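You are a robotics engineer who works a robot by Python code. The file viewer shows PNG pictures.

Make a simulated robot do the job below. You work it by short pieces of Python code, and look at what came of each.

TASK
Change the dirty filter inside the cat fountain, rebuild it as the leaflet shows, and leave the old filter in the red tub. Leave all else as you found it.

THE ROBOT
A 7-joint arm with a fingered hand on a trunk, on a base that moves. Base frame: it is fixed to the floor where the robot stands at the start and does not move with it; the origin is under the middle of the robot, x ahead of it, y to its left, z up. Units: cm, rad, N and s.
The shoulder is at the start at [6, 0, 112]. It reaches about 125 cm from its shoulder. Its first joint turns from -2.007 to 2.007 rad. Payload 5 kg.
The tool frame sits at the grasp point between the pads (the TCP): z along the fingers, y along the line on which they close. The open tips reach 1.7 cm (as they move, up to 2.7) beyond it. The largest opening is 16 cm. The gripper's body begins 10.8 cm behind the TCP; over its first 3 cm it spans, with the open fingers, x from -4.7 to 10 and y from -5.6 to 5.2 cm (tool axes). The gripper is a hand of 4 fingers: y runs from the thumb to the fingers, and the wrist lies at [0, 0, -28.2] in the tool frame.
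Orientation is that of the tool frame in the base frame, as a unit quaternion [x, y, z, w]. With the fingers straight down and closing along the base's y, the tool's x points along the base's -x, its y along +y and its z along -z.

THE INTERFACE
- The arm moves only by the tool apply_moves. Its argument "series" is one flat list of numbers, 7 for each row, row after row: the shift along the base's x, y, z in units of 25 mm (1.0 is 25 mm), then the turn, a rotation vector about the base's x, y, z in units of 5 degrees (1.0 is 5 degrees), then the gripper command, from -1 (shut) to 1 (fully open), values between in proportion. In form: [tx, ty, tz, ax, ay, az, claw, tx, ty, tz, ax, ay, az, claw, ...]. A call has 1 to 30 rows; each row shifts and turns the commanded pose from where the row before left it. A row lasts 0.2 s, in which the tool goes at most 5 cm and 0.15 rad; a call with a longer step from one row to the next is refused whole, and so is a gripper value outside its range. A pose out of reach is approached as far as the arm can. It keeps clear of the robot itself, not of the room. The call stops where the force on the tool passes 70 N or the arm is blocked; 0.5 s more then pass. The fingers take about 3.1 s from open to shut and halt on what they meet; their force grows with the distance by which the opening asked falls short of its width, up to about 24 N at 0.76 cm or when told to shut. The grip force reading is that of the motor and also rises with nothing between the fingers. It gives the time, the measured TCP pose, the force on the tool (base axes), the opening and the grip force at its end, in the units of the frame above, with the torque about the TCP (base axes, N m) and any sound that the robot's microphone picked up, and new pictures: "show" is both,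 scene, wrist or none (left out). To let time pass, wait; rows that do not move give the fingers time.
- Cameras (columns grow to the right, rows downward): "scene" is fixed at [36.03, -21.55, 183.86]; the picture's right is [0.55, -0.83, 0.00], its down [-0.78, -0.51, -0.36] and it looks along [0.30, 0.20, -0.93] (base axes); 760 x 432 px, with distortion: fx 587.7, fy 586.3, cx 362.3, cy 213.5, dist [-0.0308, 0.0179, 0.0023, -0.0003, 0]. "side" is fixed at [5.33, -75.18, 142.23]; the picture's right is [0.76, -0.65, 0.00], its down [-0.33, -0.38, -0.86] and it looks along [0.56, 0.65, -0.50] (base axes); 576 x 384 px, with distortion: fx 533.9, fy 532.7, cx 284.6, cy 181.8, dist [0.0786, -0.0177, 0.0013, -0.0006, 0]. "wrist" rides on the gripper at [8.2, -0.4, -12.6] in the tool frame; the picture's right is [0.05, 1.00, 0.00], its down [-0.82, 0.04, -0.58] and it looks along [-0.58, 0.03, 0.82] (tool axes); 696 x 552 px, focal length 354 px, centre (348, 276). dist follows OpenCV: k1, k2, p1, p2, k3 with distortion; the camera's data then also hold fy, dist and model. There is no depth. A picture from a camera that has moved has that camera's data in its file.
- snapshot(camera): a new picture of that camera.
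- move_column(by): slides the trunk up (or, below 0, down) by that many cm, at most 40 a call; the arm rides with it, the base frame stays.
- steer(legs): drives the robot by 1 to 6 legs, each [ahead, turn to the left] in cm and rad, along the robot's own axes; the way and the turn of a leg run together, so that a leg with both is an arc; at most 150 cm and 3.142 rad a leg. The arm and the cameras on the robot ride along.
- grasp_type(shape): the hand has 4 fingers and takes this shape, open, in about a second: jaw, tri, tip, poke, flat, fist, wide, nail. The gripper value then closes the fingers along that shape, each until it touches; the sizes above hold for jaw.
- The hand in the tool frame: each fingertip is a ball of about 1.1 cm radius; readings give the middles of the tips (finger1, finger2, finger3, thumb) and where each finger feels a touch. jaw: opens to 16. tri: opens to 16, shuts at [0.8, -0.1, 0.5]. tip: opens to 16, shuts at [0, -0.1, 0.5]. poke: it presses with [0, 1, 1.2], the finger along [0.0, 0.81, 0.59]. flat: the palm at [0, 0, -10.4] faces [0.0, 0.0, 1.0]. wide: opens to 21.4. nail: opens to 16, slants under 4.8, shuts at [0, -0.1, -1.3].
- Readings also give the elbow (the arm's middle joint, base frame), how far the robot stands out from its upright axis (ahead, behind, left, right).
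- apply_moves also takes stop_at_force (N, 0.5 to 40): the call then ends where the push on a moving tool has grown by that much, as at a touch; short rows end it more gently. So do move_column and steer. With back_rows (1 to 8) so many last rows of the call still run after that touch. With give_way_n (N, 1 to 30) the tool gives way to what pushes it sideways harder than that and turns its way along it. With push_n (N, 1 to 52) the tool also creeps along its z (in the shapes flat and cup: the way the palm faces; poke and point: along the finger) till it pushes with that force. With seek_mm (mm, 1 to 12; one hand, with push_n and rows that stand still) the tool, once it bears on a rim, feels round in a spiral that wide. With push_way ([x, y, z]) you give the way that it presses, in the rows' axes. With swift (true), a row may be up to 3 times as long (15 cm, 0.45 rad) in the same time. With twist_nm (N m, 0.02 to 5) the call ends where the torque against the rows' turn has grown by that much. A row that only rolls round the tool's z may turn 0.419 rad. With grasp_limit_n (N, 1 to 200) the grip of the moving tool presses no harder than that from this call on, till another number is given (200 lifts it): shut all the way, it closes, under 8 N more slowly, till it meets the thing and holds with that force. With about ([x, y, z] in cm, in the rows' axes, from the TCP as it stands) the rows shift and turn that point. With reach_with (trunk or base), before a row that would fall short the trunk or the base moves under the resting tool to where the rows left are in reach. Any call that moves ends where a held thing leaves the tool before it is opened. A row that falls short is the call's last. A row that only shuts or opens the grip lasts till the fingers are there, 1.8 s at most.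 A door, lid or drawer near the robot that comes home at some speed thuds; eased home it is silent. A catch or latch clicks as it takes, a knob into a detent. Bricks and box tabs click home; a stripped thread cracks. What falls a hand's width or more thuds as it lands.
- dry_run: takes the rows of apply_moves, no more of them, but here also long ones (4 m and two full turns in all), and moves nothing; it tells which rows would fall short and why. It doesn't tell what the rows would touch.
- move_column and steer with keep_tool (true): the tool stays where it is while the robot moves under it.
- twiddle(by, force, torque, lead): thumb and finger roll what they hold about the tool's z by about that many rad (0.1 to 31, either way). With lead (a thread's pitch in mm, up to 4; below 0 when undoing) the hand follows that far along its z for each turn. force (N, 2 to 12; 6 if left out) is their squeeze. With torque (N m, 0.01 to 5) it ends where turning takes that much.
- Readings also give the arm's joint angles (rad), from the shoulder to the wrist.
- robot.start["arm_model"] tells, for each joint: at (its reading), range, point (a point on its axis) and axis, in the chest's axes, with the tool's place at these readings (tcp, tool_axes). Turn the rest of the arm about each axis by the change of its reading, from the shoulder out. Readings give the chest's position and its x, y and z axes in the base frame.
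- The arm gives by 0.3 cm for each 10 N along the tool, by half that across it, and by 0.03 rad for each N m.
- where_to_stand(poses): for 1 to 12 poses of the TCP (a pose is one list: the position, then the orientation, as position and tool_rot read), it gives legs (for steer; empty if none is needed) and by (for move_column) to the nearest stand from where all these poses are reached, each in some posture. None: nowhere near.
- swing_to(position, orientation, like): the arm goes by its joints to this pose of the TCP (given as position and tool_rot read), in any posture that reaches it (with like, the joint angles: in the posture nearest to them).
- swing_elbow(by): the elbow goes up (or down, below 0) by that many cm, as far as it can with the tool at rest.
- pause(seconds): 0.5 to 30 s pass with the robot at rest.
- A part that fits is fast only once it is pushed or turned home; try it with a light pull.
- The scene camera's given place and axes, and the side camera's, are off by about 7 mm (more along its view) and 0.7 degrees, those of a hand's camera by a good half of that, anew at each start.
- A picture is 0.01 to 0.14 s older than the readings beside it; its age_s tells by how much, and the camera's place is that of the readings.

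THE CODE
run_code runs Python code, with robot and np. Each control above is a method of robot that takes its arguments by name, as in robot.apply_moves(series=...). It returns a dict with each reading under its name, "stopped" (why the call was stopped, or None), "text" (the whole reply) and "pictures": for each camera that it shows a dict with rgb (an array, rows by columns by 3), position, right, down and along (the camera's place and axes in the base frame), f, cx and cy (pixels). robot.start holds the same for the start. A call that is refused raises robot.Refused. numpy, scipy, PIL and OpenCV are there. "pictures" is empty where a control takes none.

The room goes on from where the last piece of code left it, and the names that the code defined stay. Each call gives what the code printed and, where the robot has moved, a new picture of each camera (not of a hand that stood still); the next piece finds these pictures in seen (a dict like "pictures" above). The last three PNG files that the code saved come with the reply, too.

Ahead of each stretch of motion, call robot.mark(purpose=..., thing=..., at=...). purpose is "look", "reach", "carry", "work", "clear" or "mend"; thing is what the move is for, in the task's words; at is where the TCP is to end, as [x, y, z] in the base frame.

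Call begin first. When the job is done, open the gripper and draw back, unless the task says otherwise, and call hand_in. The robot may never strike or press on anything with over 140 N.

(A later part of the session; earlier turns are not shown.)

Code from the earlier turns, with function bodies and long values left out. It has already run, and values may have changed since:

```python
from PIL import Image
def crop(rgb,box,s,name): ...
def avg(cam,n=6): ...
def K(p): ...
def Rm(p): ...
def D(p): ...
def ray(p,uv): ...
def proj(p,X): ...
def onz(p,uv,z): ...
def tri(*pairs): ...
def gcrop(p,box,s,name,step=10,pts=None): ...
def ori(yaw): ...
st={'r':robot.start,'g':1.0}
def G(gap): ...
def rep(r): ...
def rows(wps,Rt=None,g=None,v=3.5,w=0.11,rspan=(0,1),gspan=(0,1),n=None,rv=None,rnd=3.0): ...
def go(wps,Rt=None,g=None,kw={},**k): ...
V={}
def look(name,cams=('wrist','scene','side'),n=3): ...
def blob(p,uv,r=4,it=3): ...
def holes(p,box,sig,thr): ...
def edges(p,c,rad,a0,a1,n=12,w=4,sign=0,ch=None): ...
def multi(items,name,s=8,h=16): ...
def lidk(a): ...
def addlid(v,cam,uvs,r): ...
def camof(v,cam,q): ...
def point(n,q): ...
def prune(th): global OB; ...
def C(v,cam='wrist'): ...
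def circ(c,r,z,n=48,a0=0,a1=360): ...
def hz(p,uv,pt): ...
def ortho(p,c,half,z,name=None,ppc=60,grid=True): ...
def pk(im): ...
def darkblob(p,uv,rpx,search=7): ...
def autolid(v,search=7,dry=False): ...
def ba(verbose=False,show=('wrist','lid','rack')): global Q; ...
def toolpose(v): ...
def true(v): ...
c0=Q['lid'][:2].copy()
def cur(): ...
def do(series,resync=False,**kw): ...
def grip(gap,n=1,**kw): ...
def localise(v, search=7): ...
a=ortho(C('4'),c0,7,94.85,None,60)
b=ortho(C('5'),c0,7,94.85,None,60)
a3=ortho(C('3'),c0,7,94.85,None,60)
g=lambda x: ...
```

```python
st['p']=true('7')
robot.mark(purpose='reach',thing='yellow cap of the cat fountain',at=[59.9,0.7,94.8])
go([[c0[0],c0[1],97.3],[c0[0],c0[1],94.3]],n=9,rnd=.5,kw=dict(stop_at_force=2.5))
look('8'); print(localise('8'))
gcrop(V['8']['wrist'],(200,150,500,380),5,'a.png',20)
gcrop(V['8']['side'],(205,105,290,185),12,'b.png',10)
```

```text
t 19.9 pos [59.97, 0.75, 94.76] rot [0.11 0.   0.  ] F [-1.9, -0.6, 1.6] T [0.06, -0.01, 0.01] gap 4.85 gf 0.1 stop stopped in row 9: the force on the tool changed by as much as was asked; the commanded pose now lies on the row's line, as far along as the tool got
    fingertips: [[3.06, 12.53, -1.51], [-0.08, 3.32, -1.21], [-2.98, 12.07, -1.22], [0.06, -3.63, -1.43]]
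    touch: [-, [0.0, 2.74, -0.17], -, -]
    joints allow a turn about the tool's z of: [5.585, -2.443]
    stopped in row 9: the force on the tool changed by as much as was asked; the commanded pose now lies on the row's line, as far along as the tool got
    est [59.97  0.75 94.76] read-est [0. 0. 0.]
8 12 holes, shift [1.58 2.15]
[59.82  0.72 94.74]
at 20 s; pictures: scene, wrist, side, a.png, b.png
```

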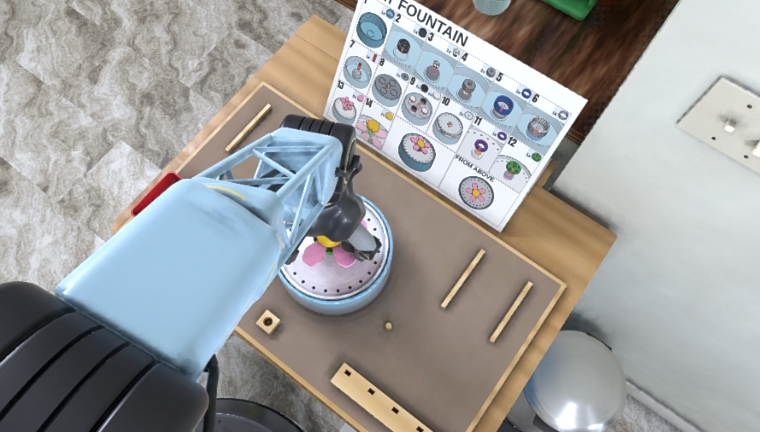

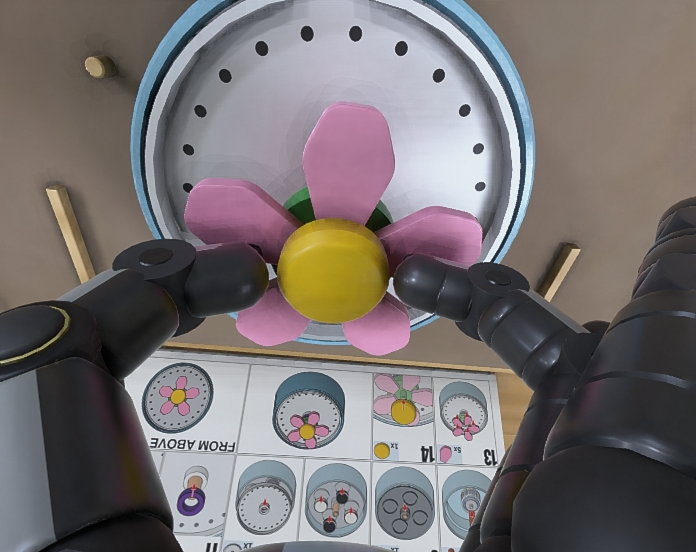

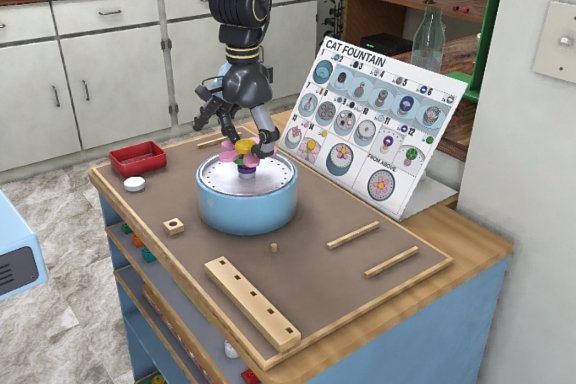

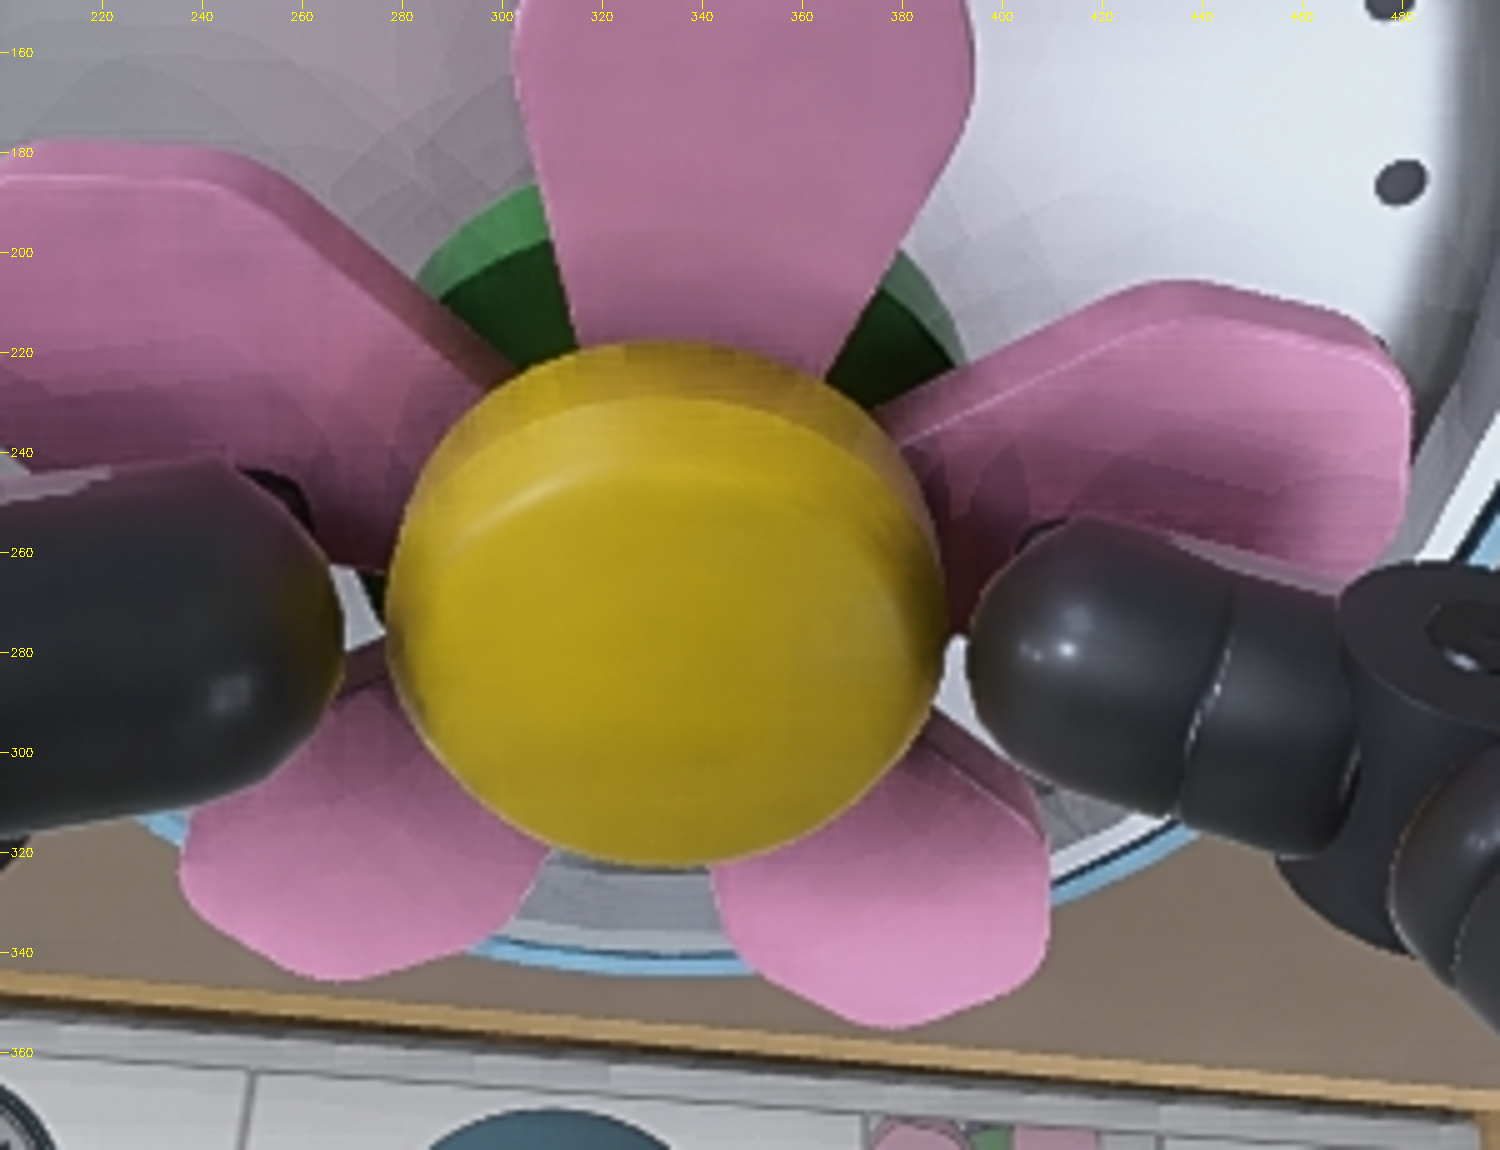

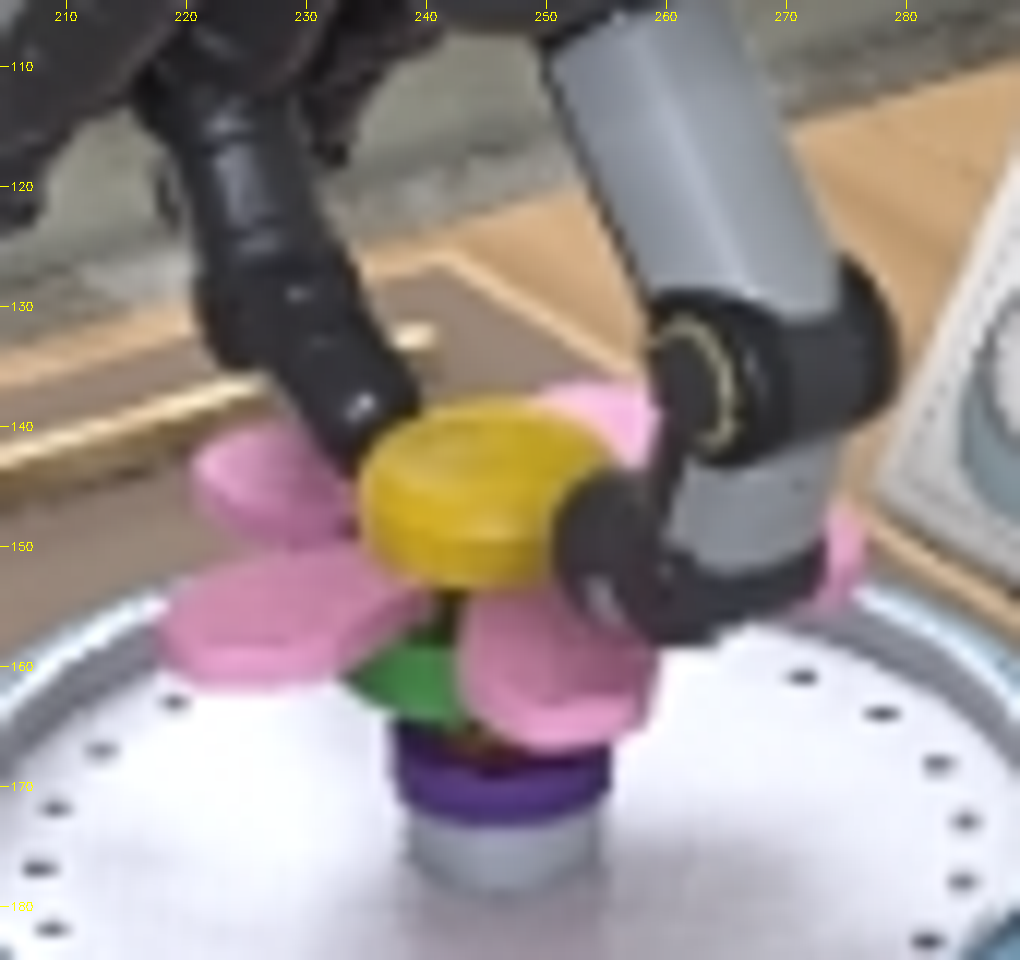

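```python
st['p']=true('8')
do([(c0[0]-st['p'][0])/2.5,(c0[1]+.1-st['p'][1])/2.5,0,0,0,0,G(4.8), 0,0,0,0,0,0,-1, 0,0,0,0,0,0,-1],grasp_limit_n=200)
look('9'); print(localise('9'))
gcrop(V['9']['wrist'],(200,150,500,380),5,'a.png',20)
```

```text
t 21.6 pos [59.94, 0.84, 94.79] rot [-0.11  0.    0.  ] F [-0.3, 0.1, 0.4] T [-0.05, -0.06, 0.01] gap 3.64 gf 24.3 stop None
    mean force: [-0.37, 0.21, 0.38]
    fingertips: [[3.04, 10.53, -0.14], [-0.02, 2.81, -1.33], [-3.0, 10.84, -0.24], [0.03, -3.05, -1.52]]
    touch: [-, [0.0, 2.1, -1.07], -, [0.08, -2.18, -1.03]]
    joints allow a turn about the tool's z of: [5.585, -2.443]
    est [59.9   0.81 94.74] read-est [0.04 0.03 0.05]
9 11 holes, shift [0.41 1.71]
[59.9   0.78 94.77]
at 22 s; pictures: scene, wrist, side, a.png
```

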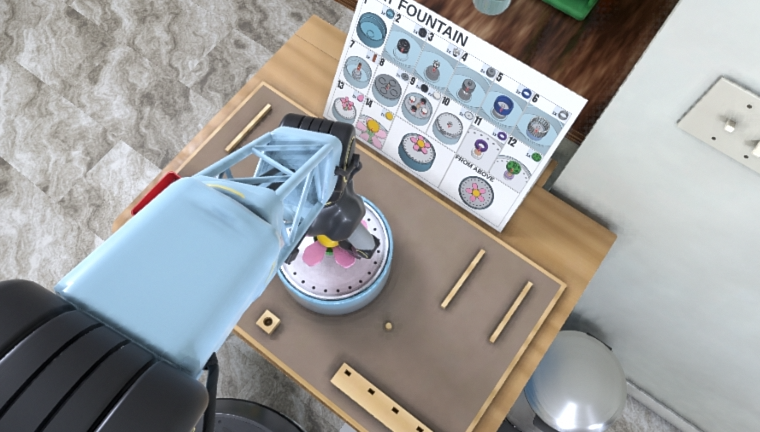

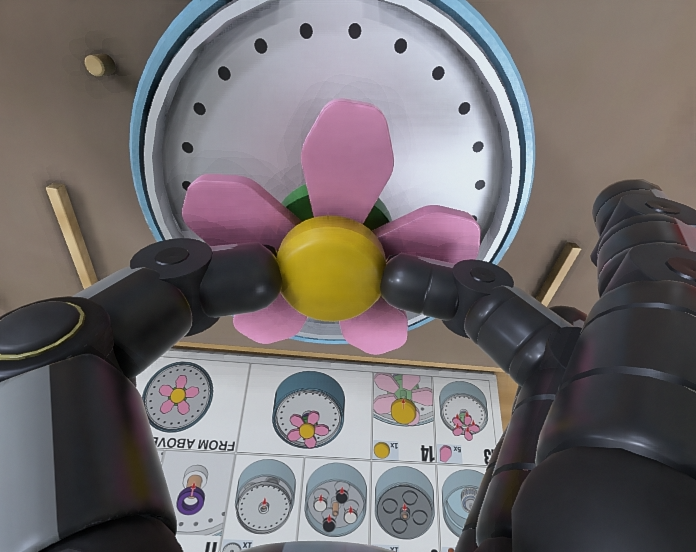

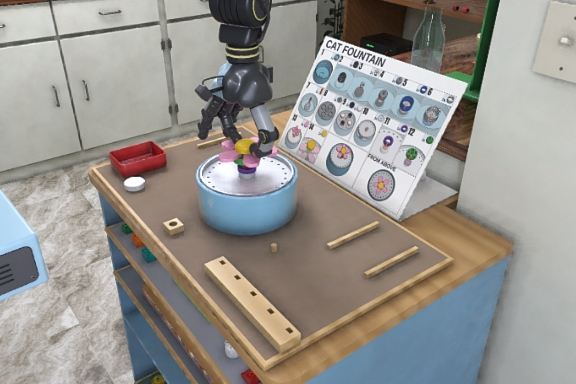

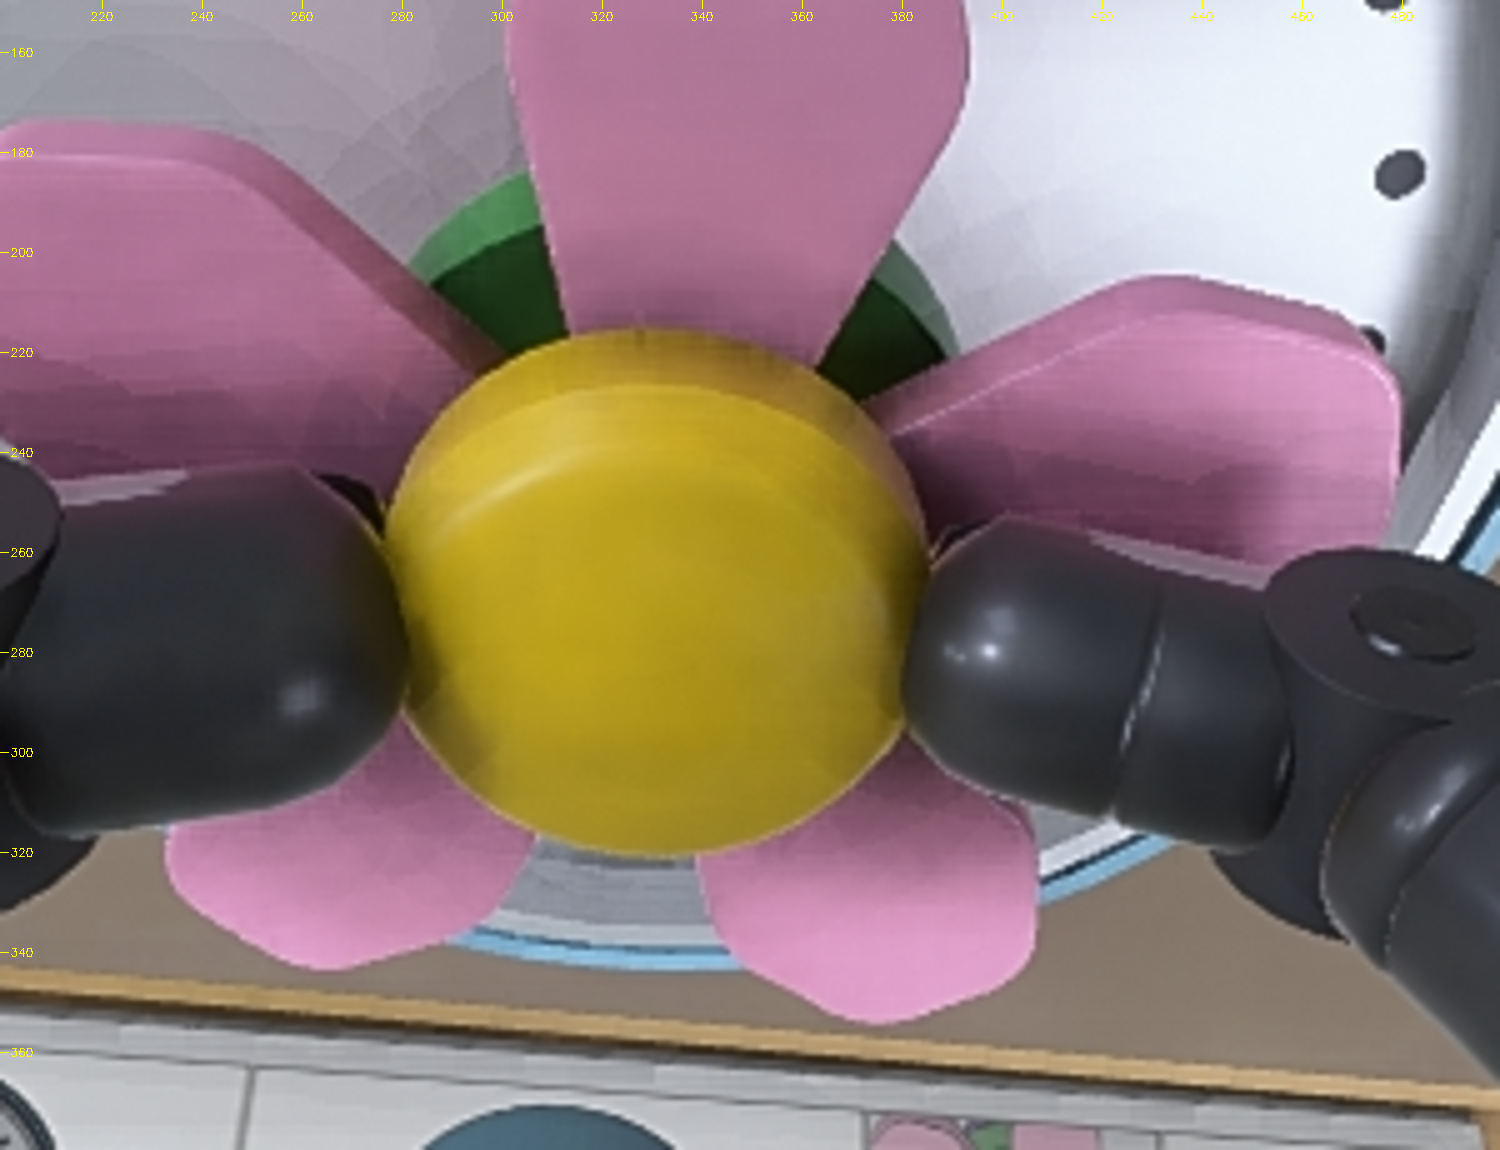

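```python
CAPG=true('9').copy()
robot.mark(purpose='work',thing='yellow cap of the cat fountain',at=[59.9,0.8,95.4])
go([st['p']+[0,0,.6]],n=3,kw=dict(stop_at_force=20))
look('10'); print(localise('10'))
gcrop(V['10']['wrist'],(200,150,500,380),5,'a.png',20)
gcrop(V['10']['side'],(205,105,290,185),12,'b.png',10)
```

```text
t 22.4 pos [59.98, 0.75, 95.2] rot [-0.11  0.    0.  ] F [0.7, -0.8, -0.5] T [-0.04, 0.0, 0.0] gap 3.57 gf 23.6 stop None
    fingertips: [[2.94, 9.5, 0.41], [0.02, 2.82, -1.15], [-2.99, 9.61, 0.37], [0.03, -3.05, -1.52]]
    touch: [-, [-0.06, 2.22, -0.97], -, [0.1, -2.12, -0.85]]
    joints allow a turn about the tool's z of: [5.585, -2.443]
    est [59.9   0.81 95.34] read-est [ 0.08 -0.06 -0.14]
10 11 holes, shift [-1.52 -0.5 ]
[59.92  0.75 95.21]
at 22 s; pictures: scene, wrist, side, a.png, b.png
```

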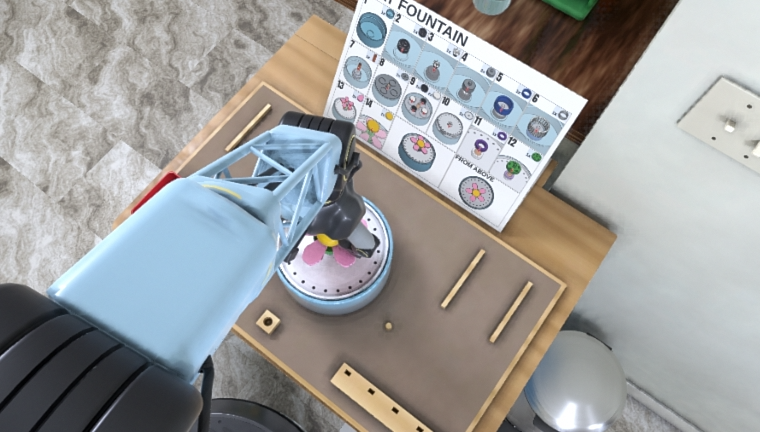

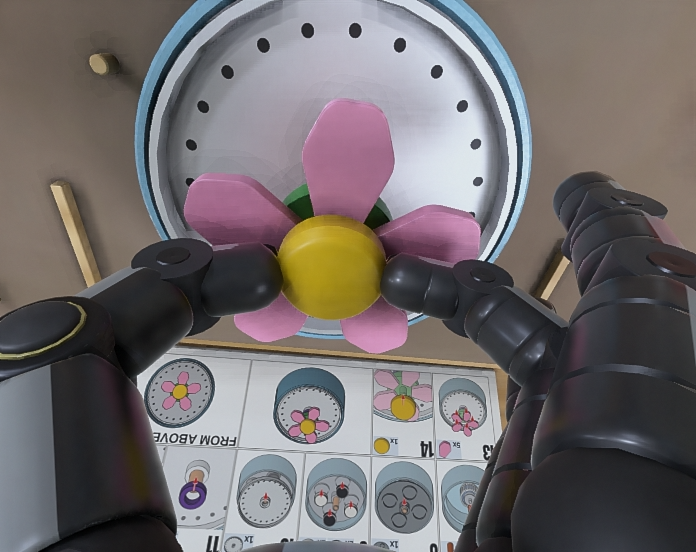

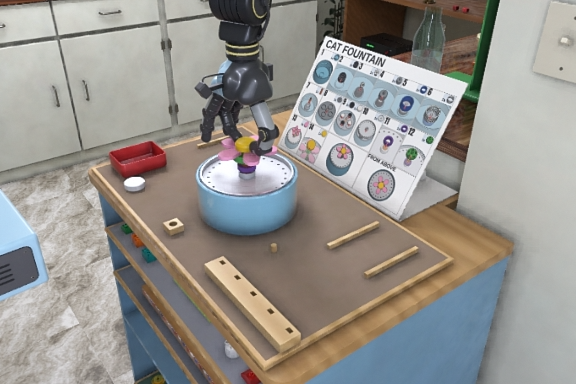

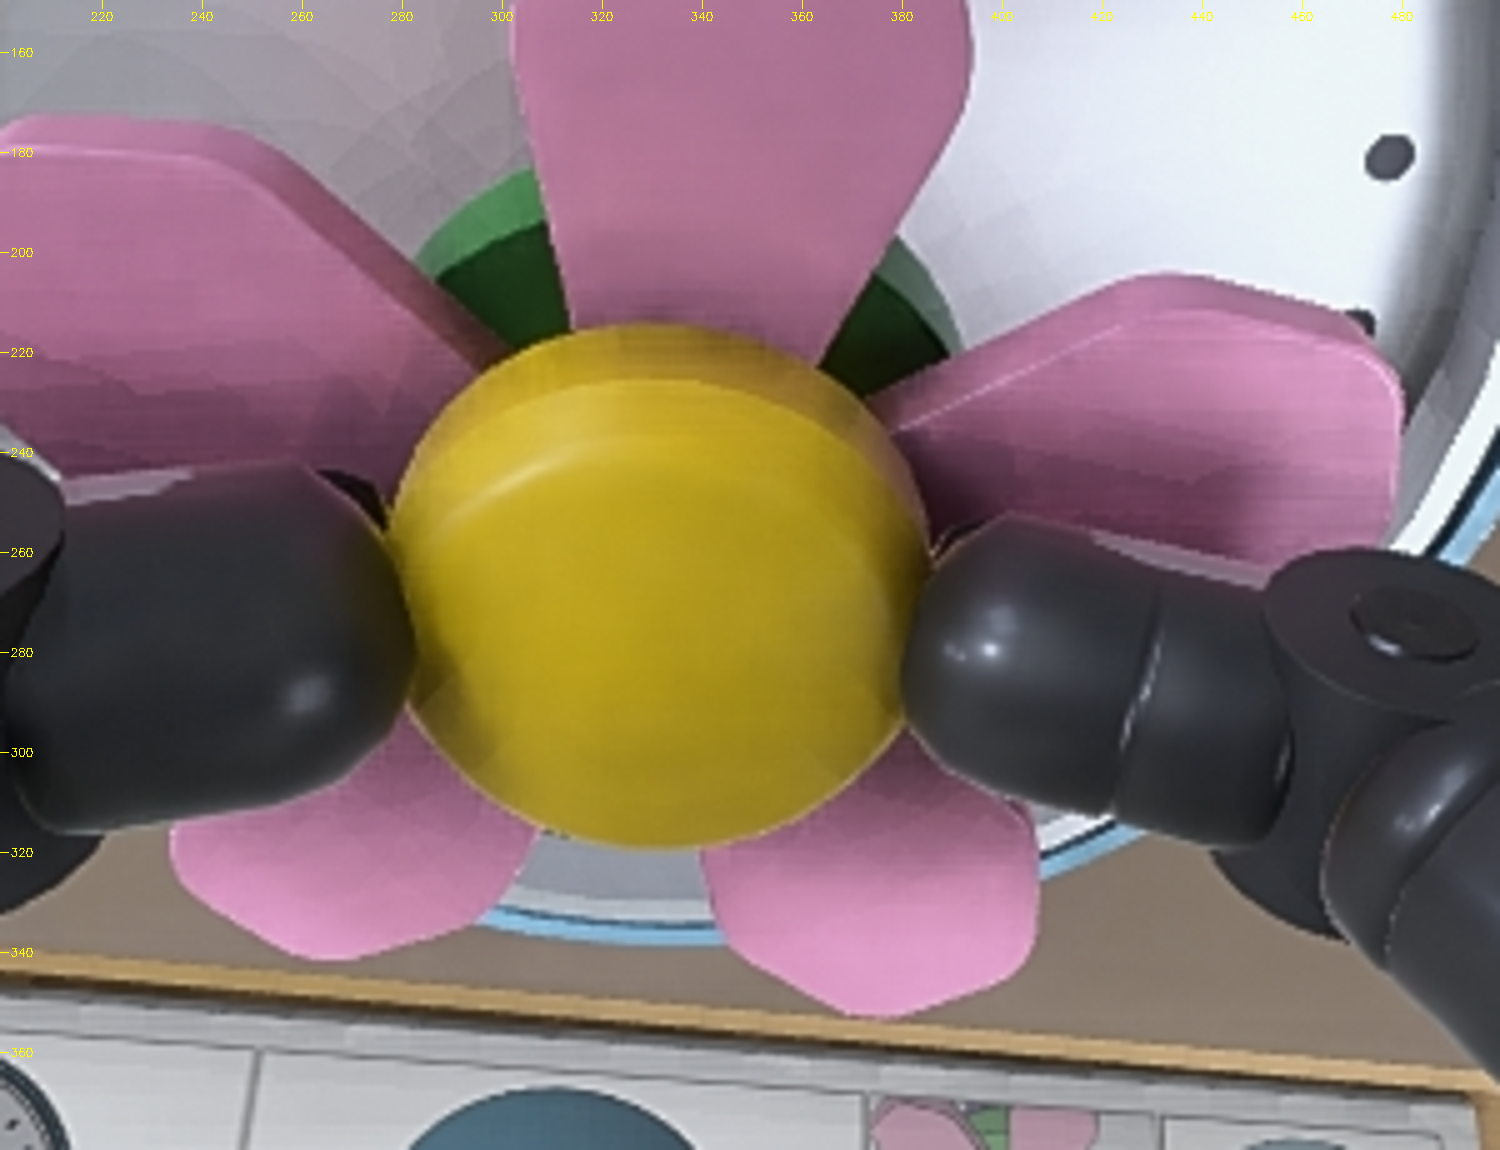

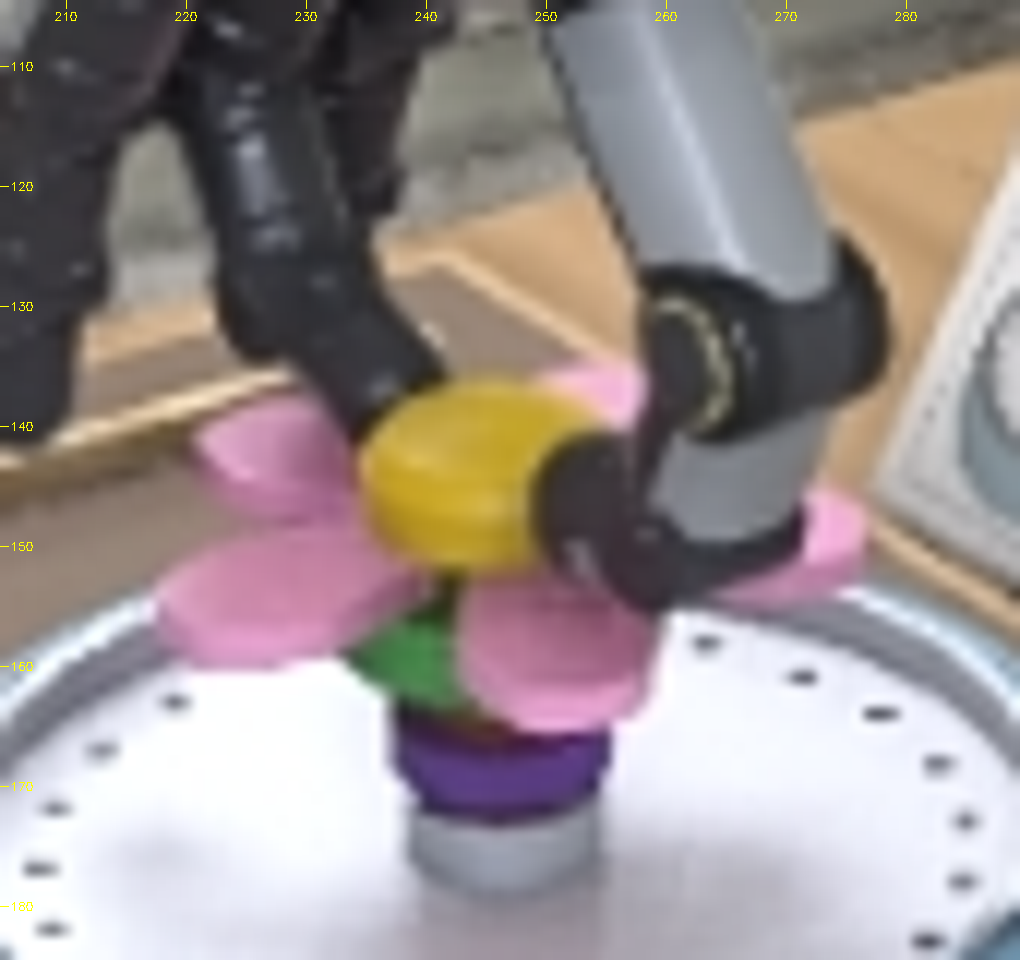

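```python
rep(robot.pause(seconds=2))
look('11'); print(localise('11'))
gcrop(V['11']['wrist'],(200,150,500,380),5,'a.png',20)
a=V['3']['side']['rgb'];b=V['11']['side']['rgb']
gcrop(np.hstack([a[140:200,215:280],b[140:200,215:280]]),(0,0,130,60),13,'b.png',0)
```

```text
t 24.4 pos [59.99, 0.75, 95.19] rot [-0.11  0.    0.  ] F [-0.9, -0.4, -1.1] T [-0.05, 0.0, -0.01] gap 3.57 gf 24.1 stop None
    mean force: [-0.13, -0.39, -1.36]
    fingertips: [[2.94, 9.5, 0.41], [0.02, 2.82, -1.15], [-2.99, 9.61, 0.37], [0.03, -3.05, -1.52]]
    touch: [-, [0.04, 2.22, -1.0], -, [0.11, -2.29, -0.94]]
11 11 holes, shift [-1.68 -0.35]
[59.92  0.76 95.21]
at 24 s; pictures: scene, wrist, side, a.png, b.png
```

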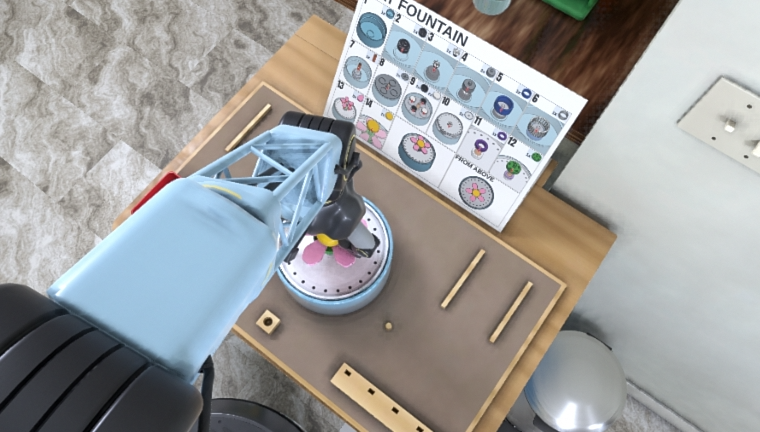

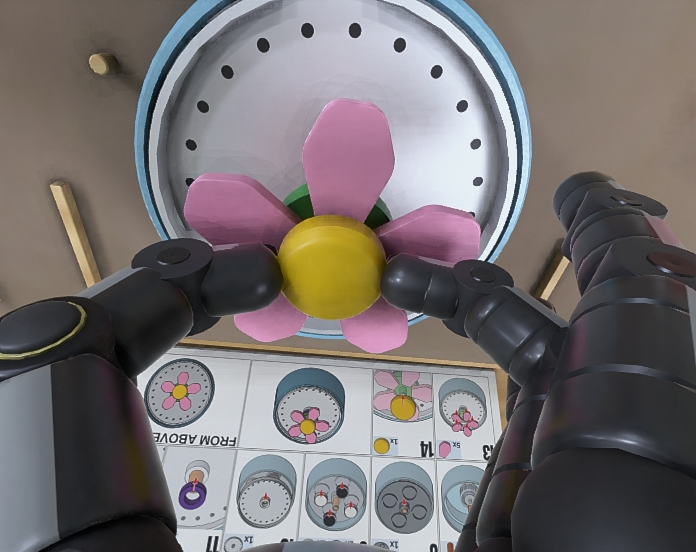

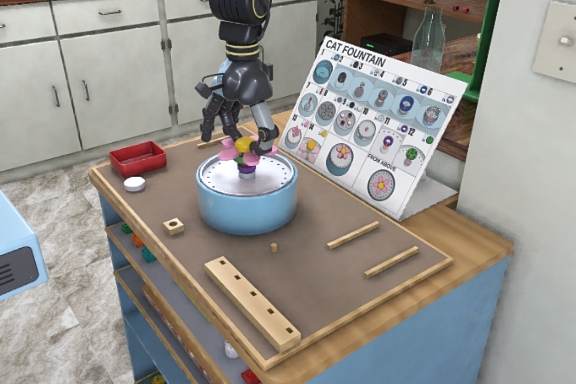

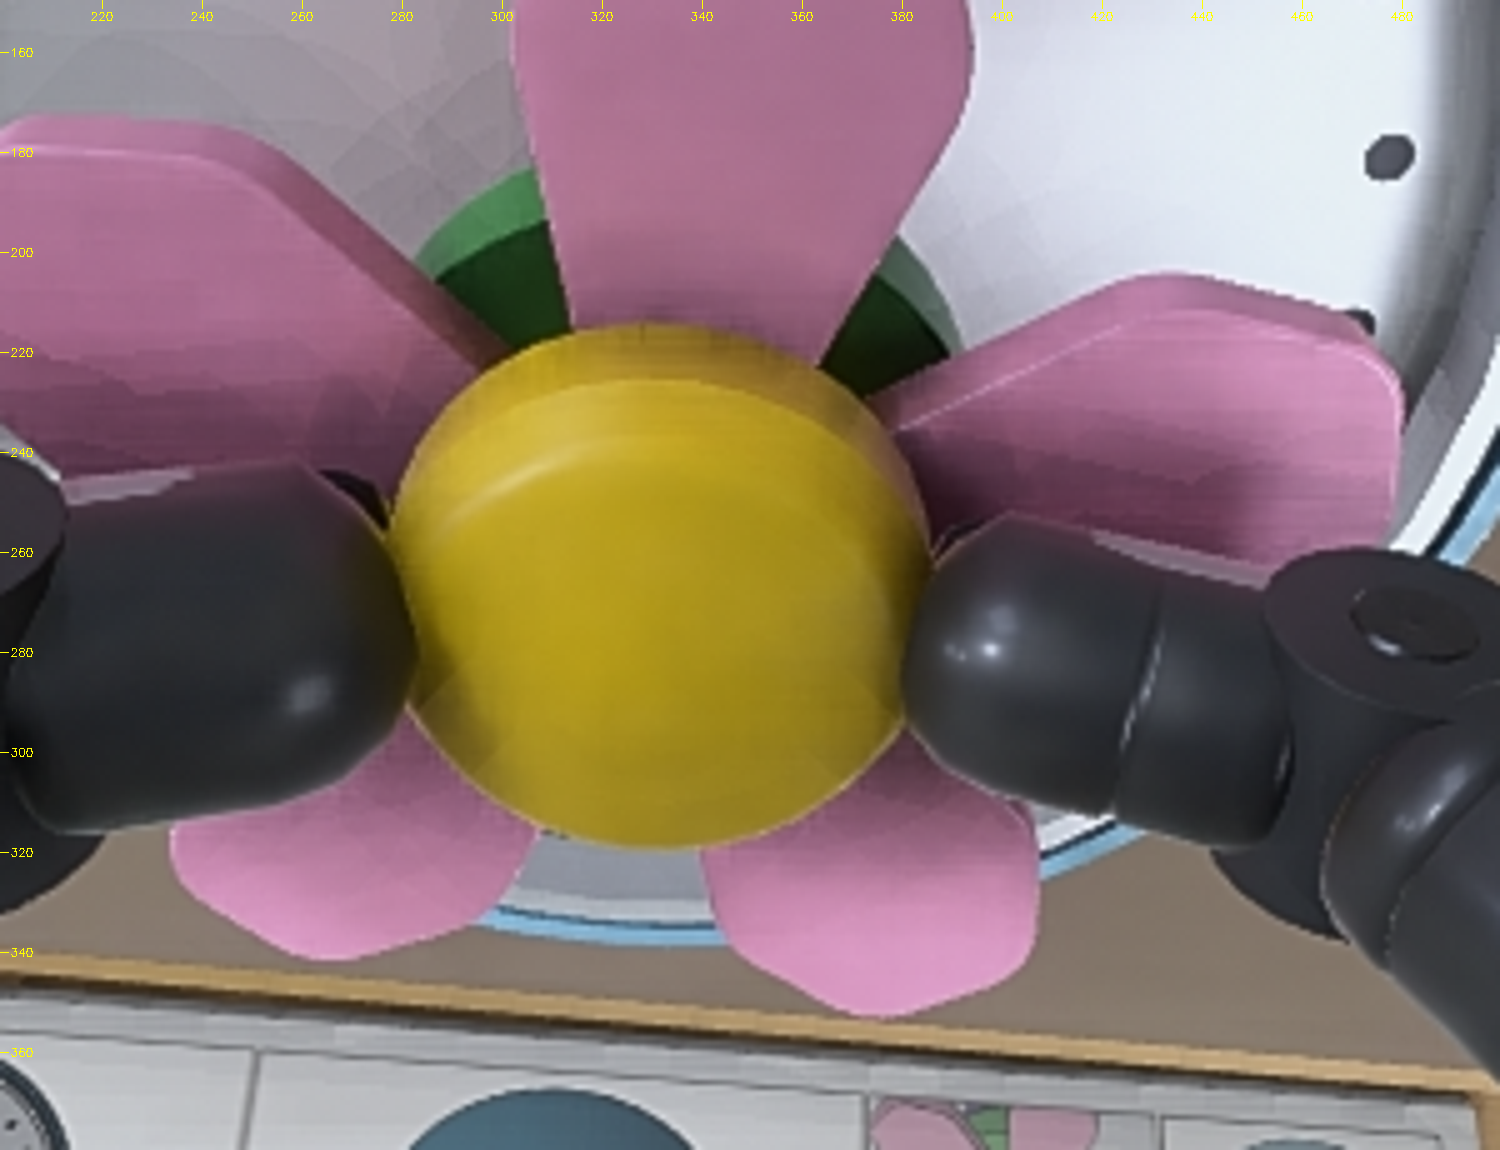

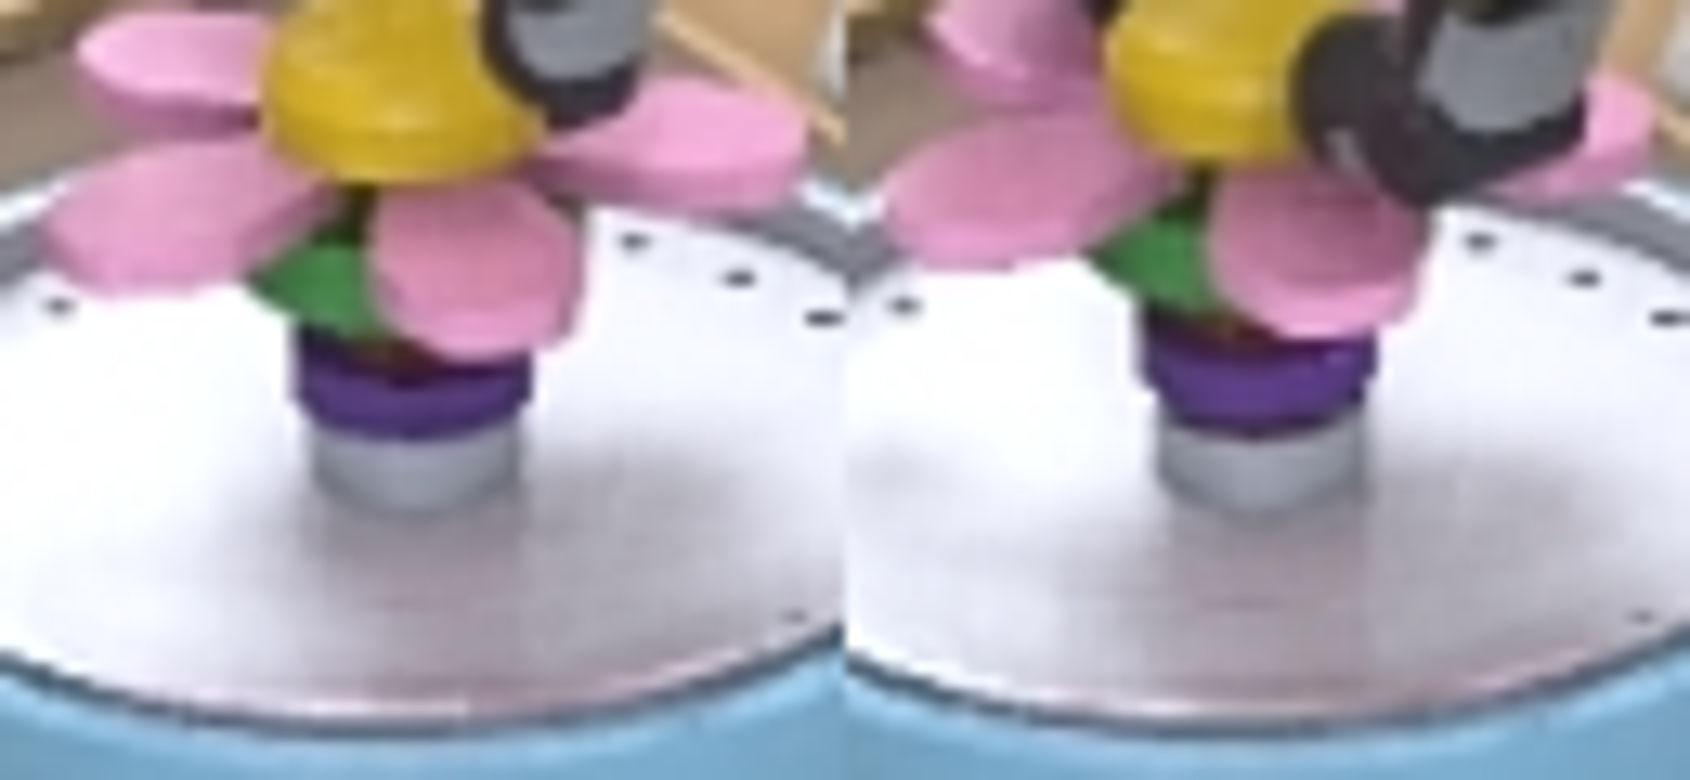

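```python
robot.mark(purpose='work',thing='flower with its tube',at=[59.9,0.8,98.3])
go([[c0[0],c0[1]+.1,98.3]],n=8,kw=dict(stop_at_force=2))
look('12'); print(localise('12'))
gcrop(V['12']['wrist'],(200,150,500,380),5,'a.png',20)
gcrop(V['12']['side'],(190,100,305,205),10,'b.png',10)
```

```text
t 25.6 pos [59.85, 1.0, 95.51] rot [0. 0. 0.] F [-0.2, 0.1, 0.9] T [0.01, -0.02, -0.01] gap 3.35 gf 24.1 stop stopped in row 3: the force on the tool changed by as much as was asked; the commanded pose now lies on the row's line, as far along as the tool got
    fingertips: [[2.94, 9.5, 0.41], [0.02, 2.82, -1.15], [-3.06, 9.53, 0.42], [0.05, -2.93, -1.27]]
    touch: [-, [-0.27, 2.09, -0.28], -, [0.24, -2.09, -0.14]]
    joints allow a turn about the tool's z of: [5.585, -2.443]
    heard: pop
    stopped in row 3: the force on the tool changed by as much as was asked; the commanded pose now lies on the row's line, as far along as the tool got
    est [59.85  1.   95.51] read-est [0. 0. 0.]
12 11 holes, shift [ 2.82 -0.04]
[59.9   0.77 95.53]
at 26 s; pictures: scene, wrist, side, a.png, b.png
```

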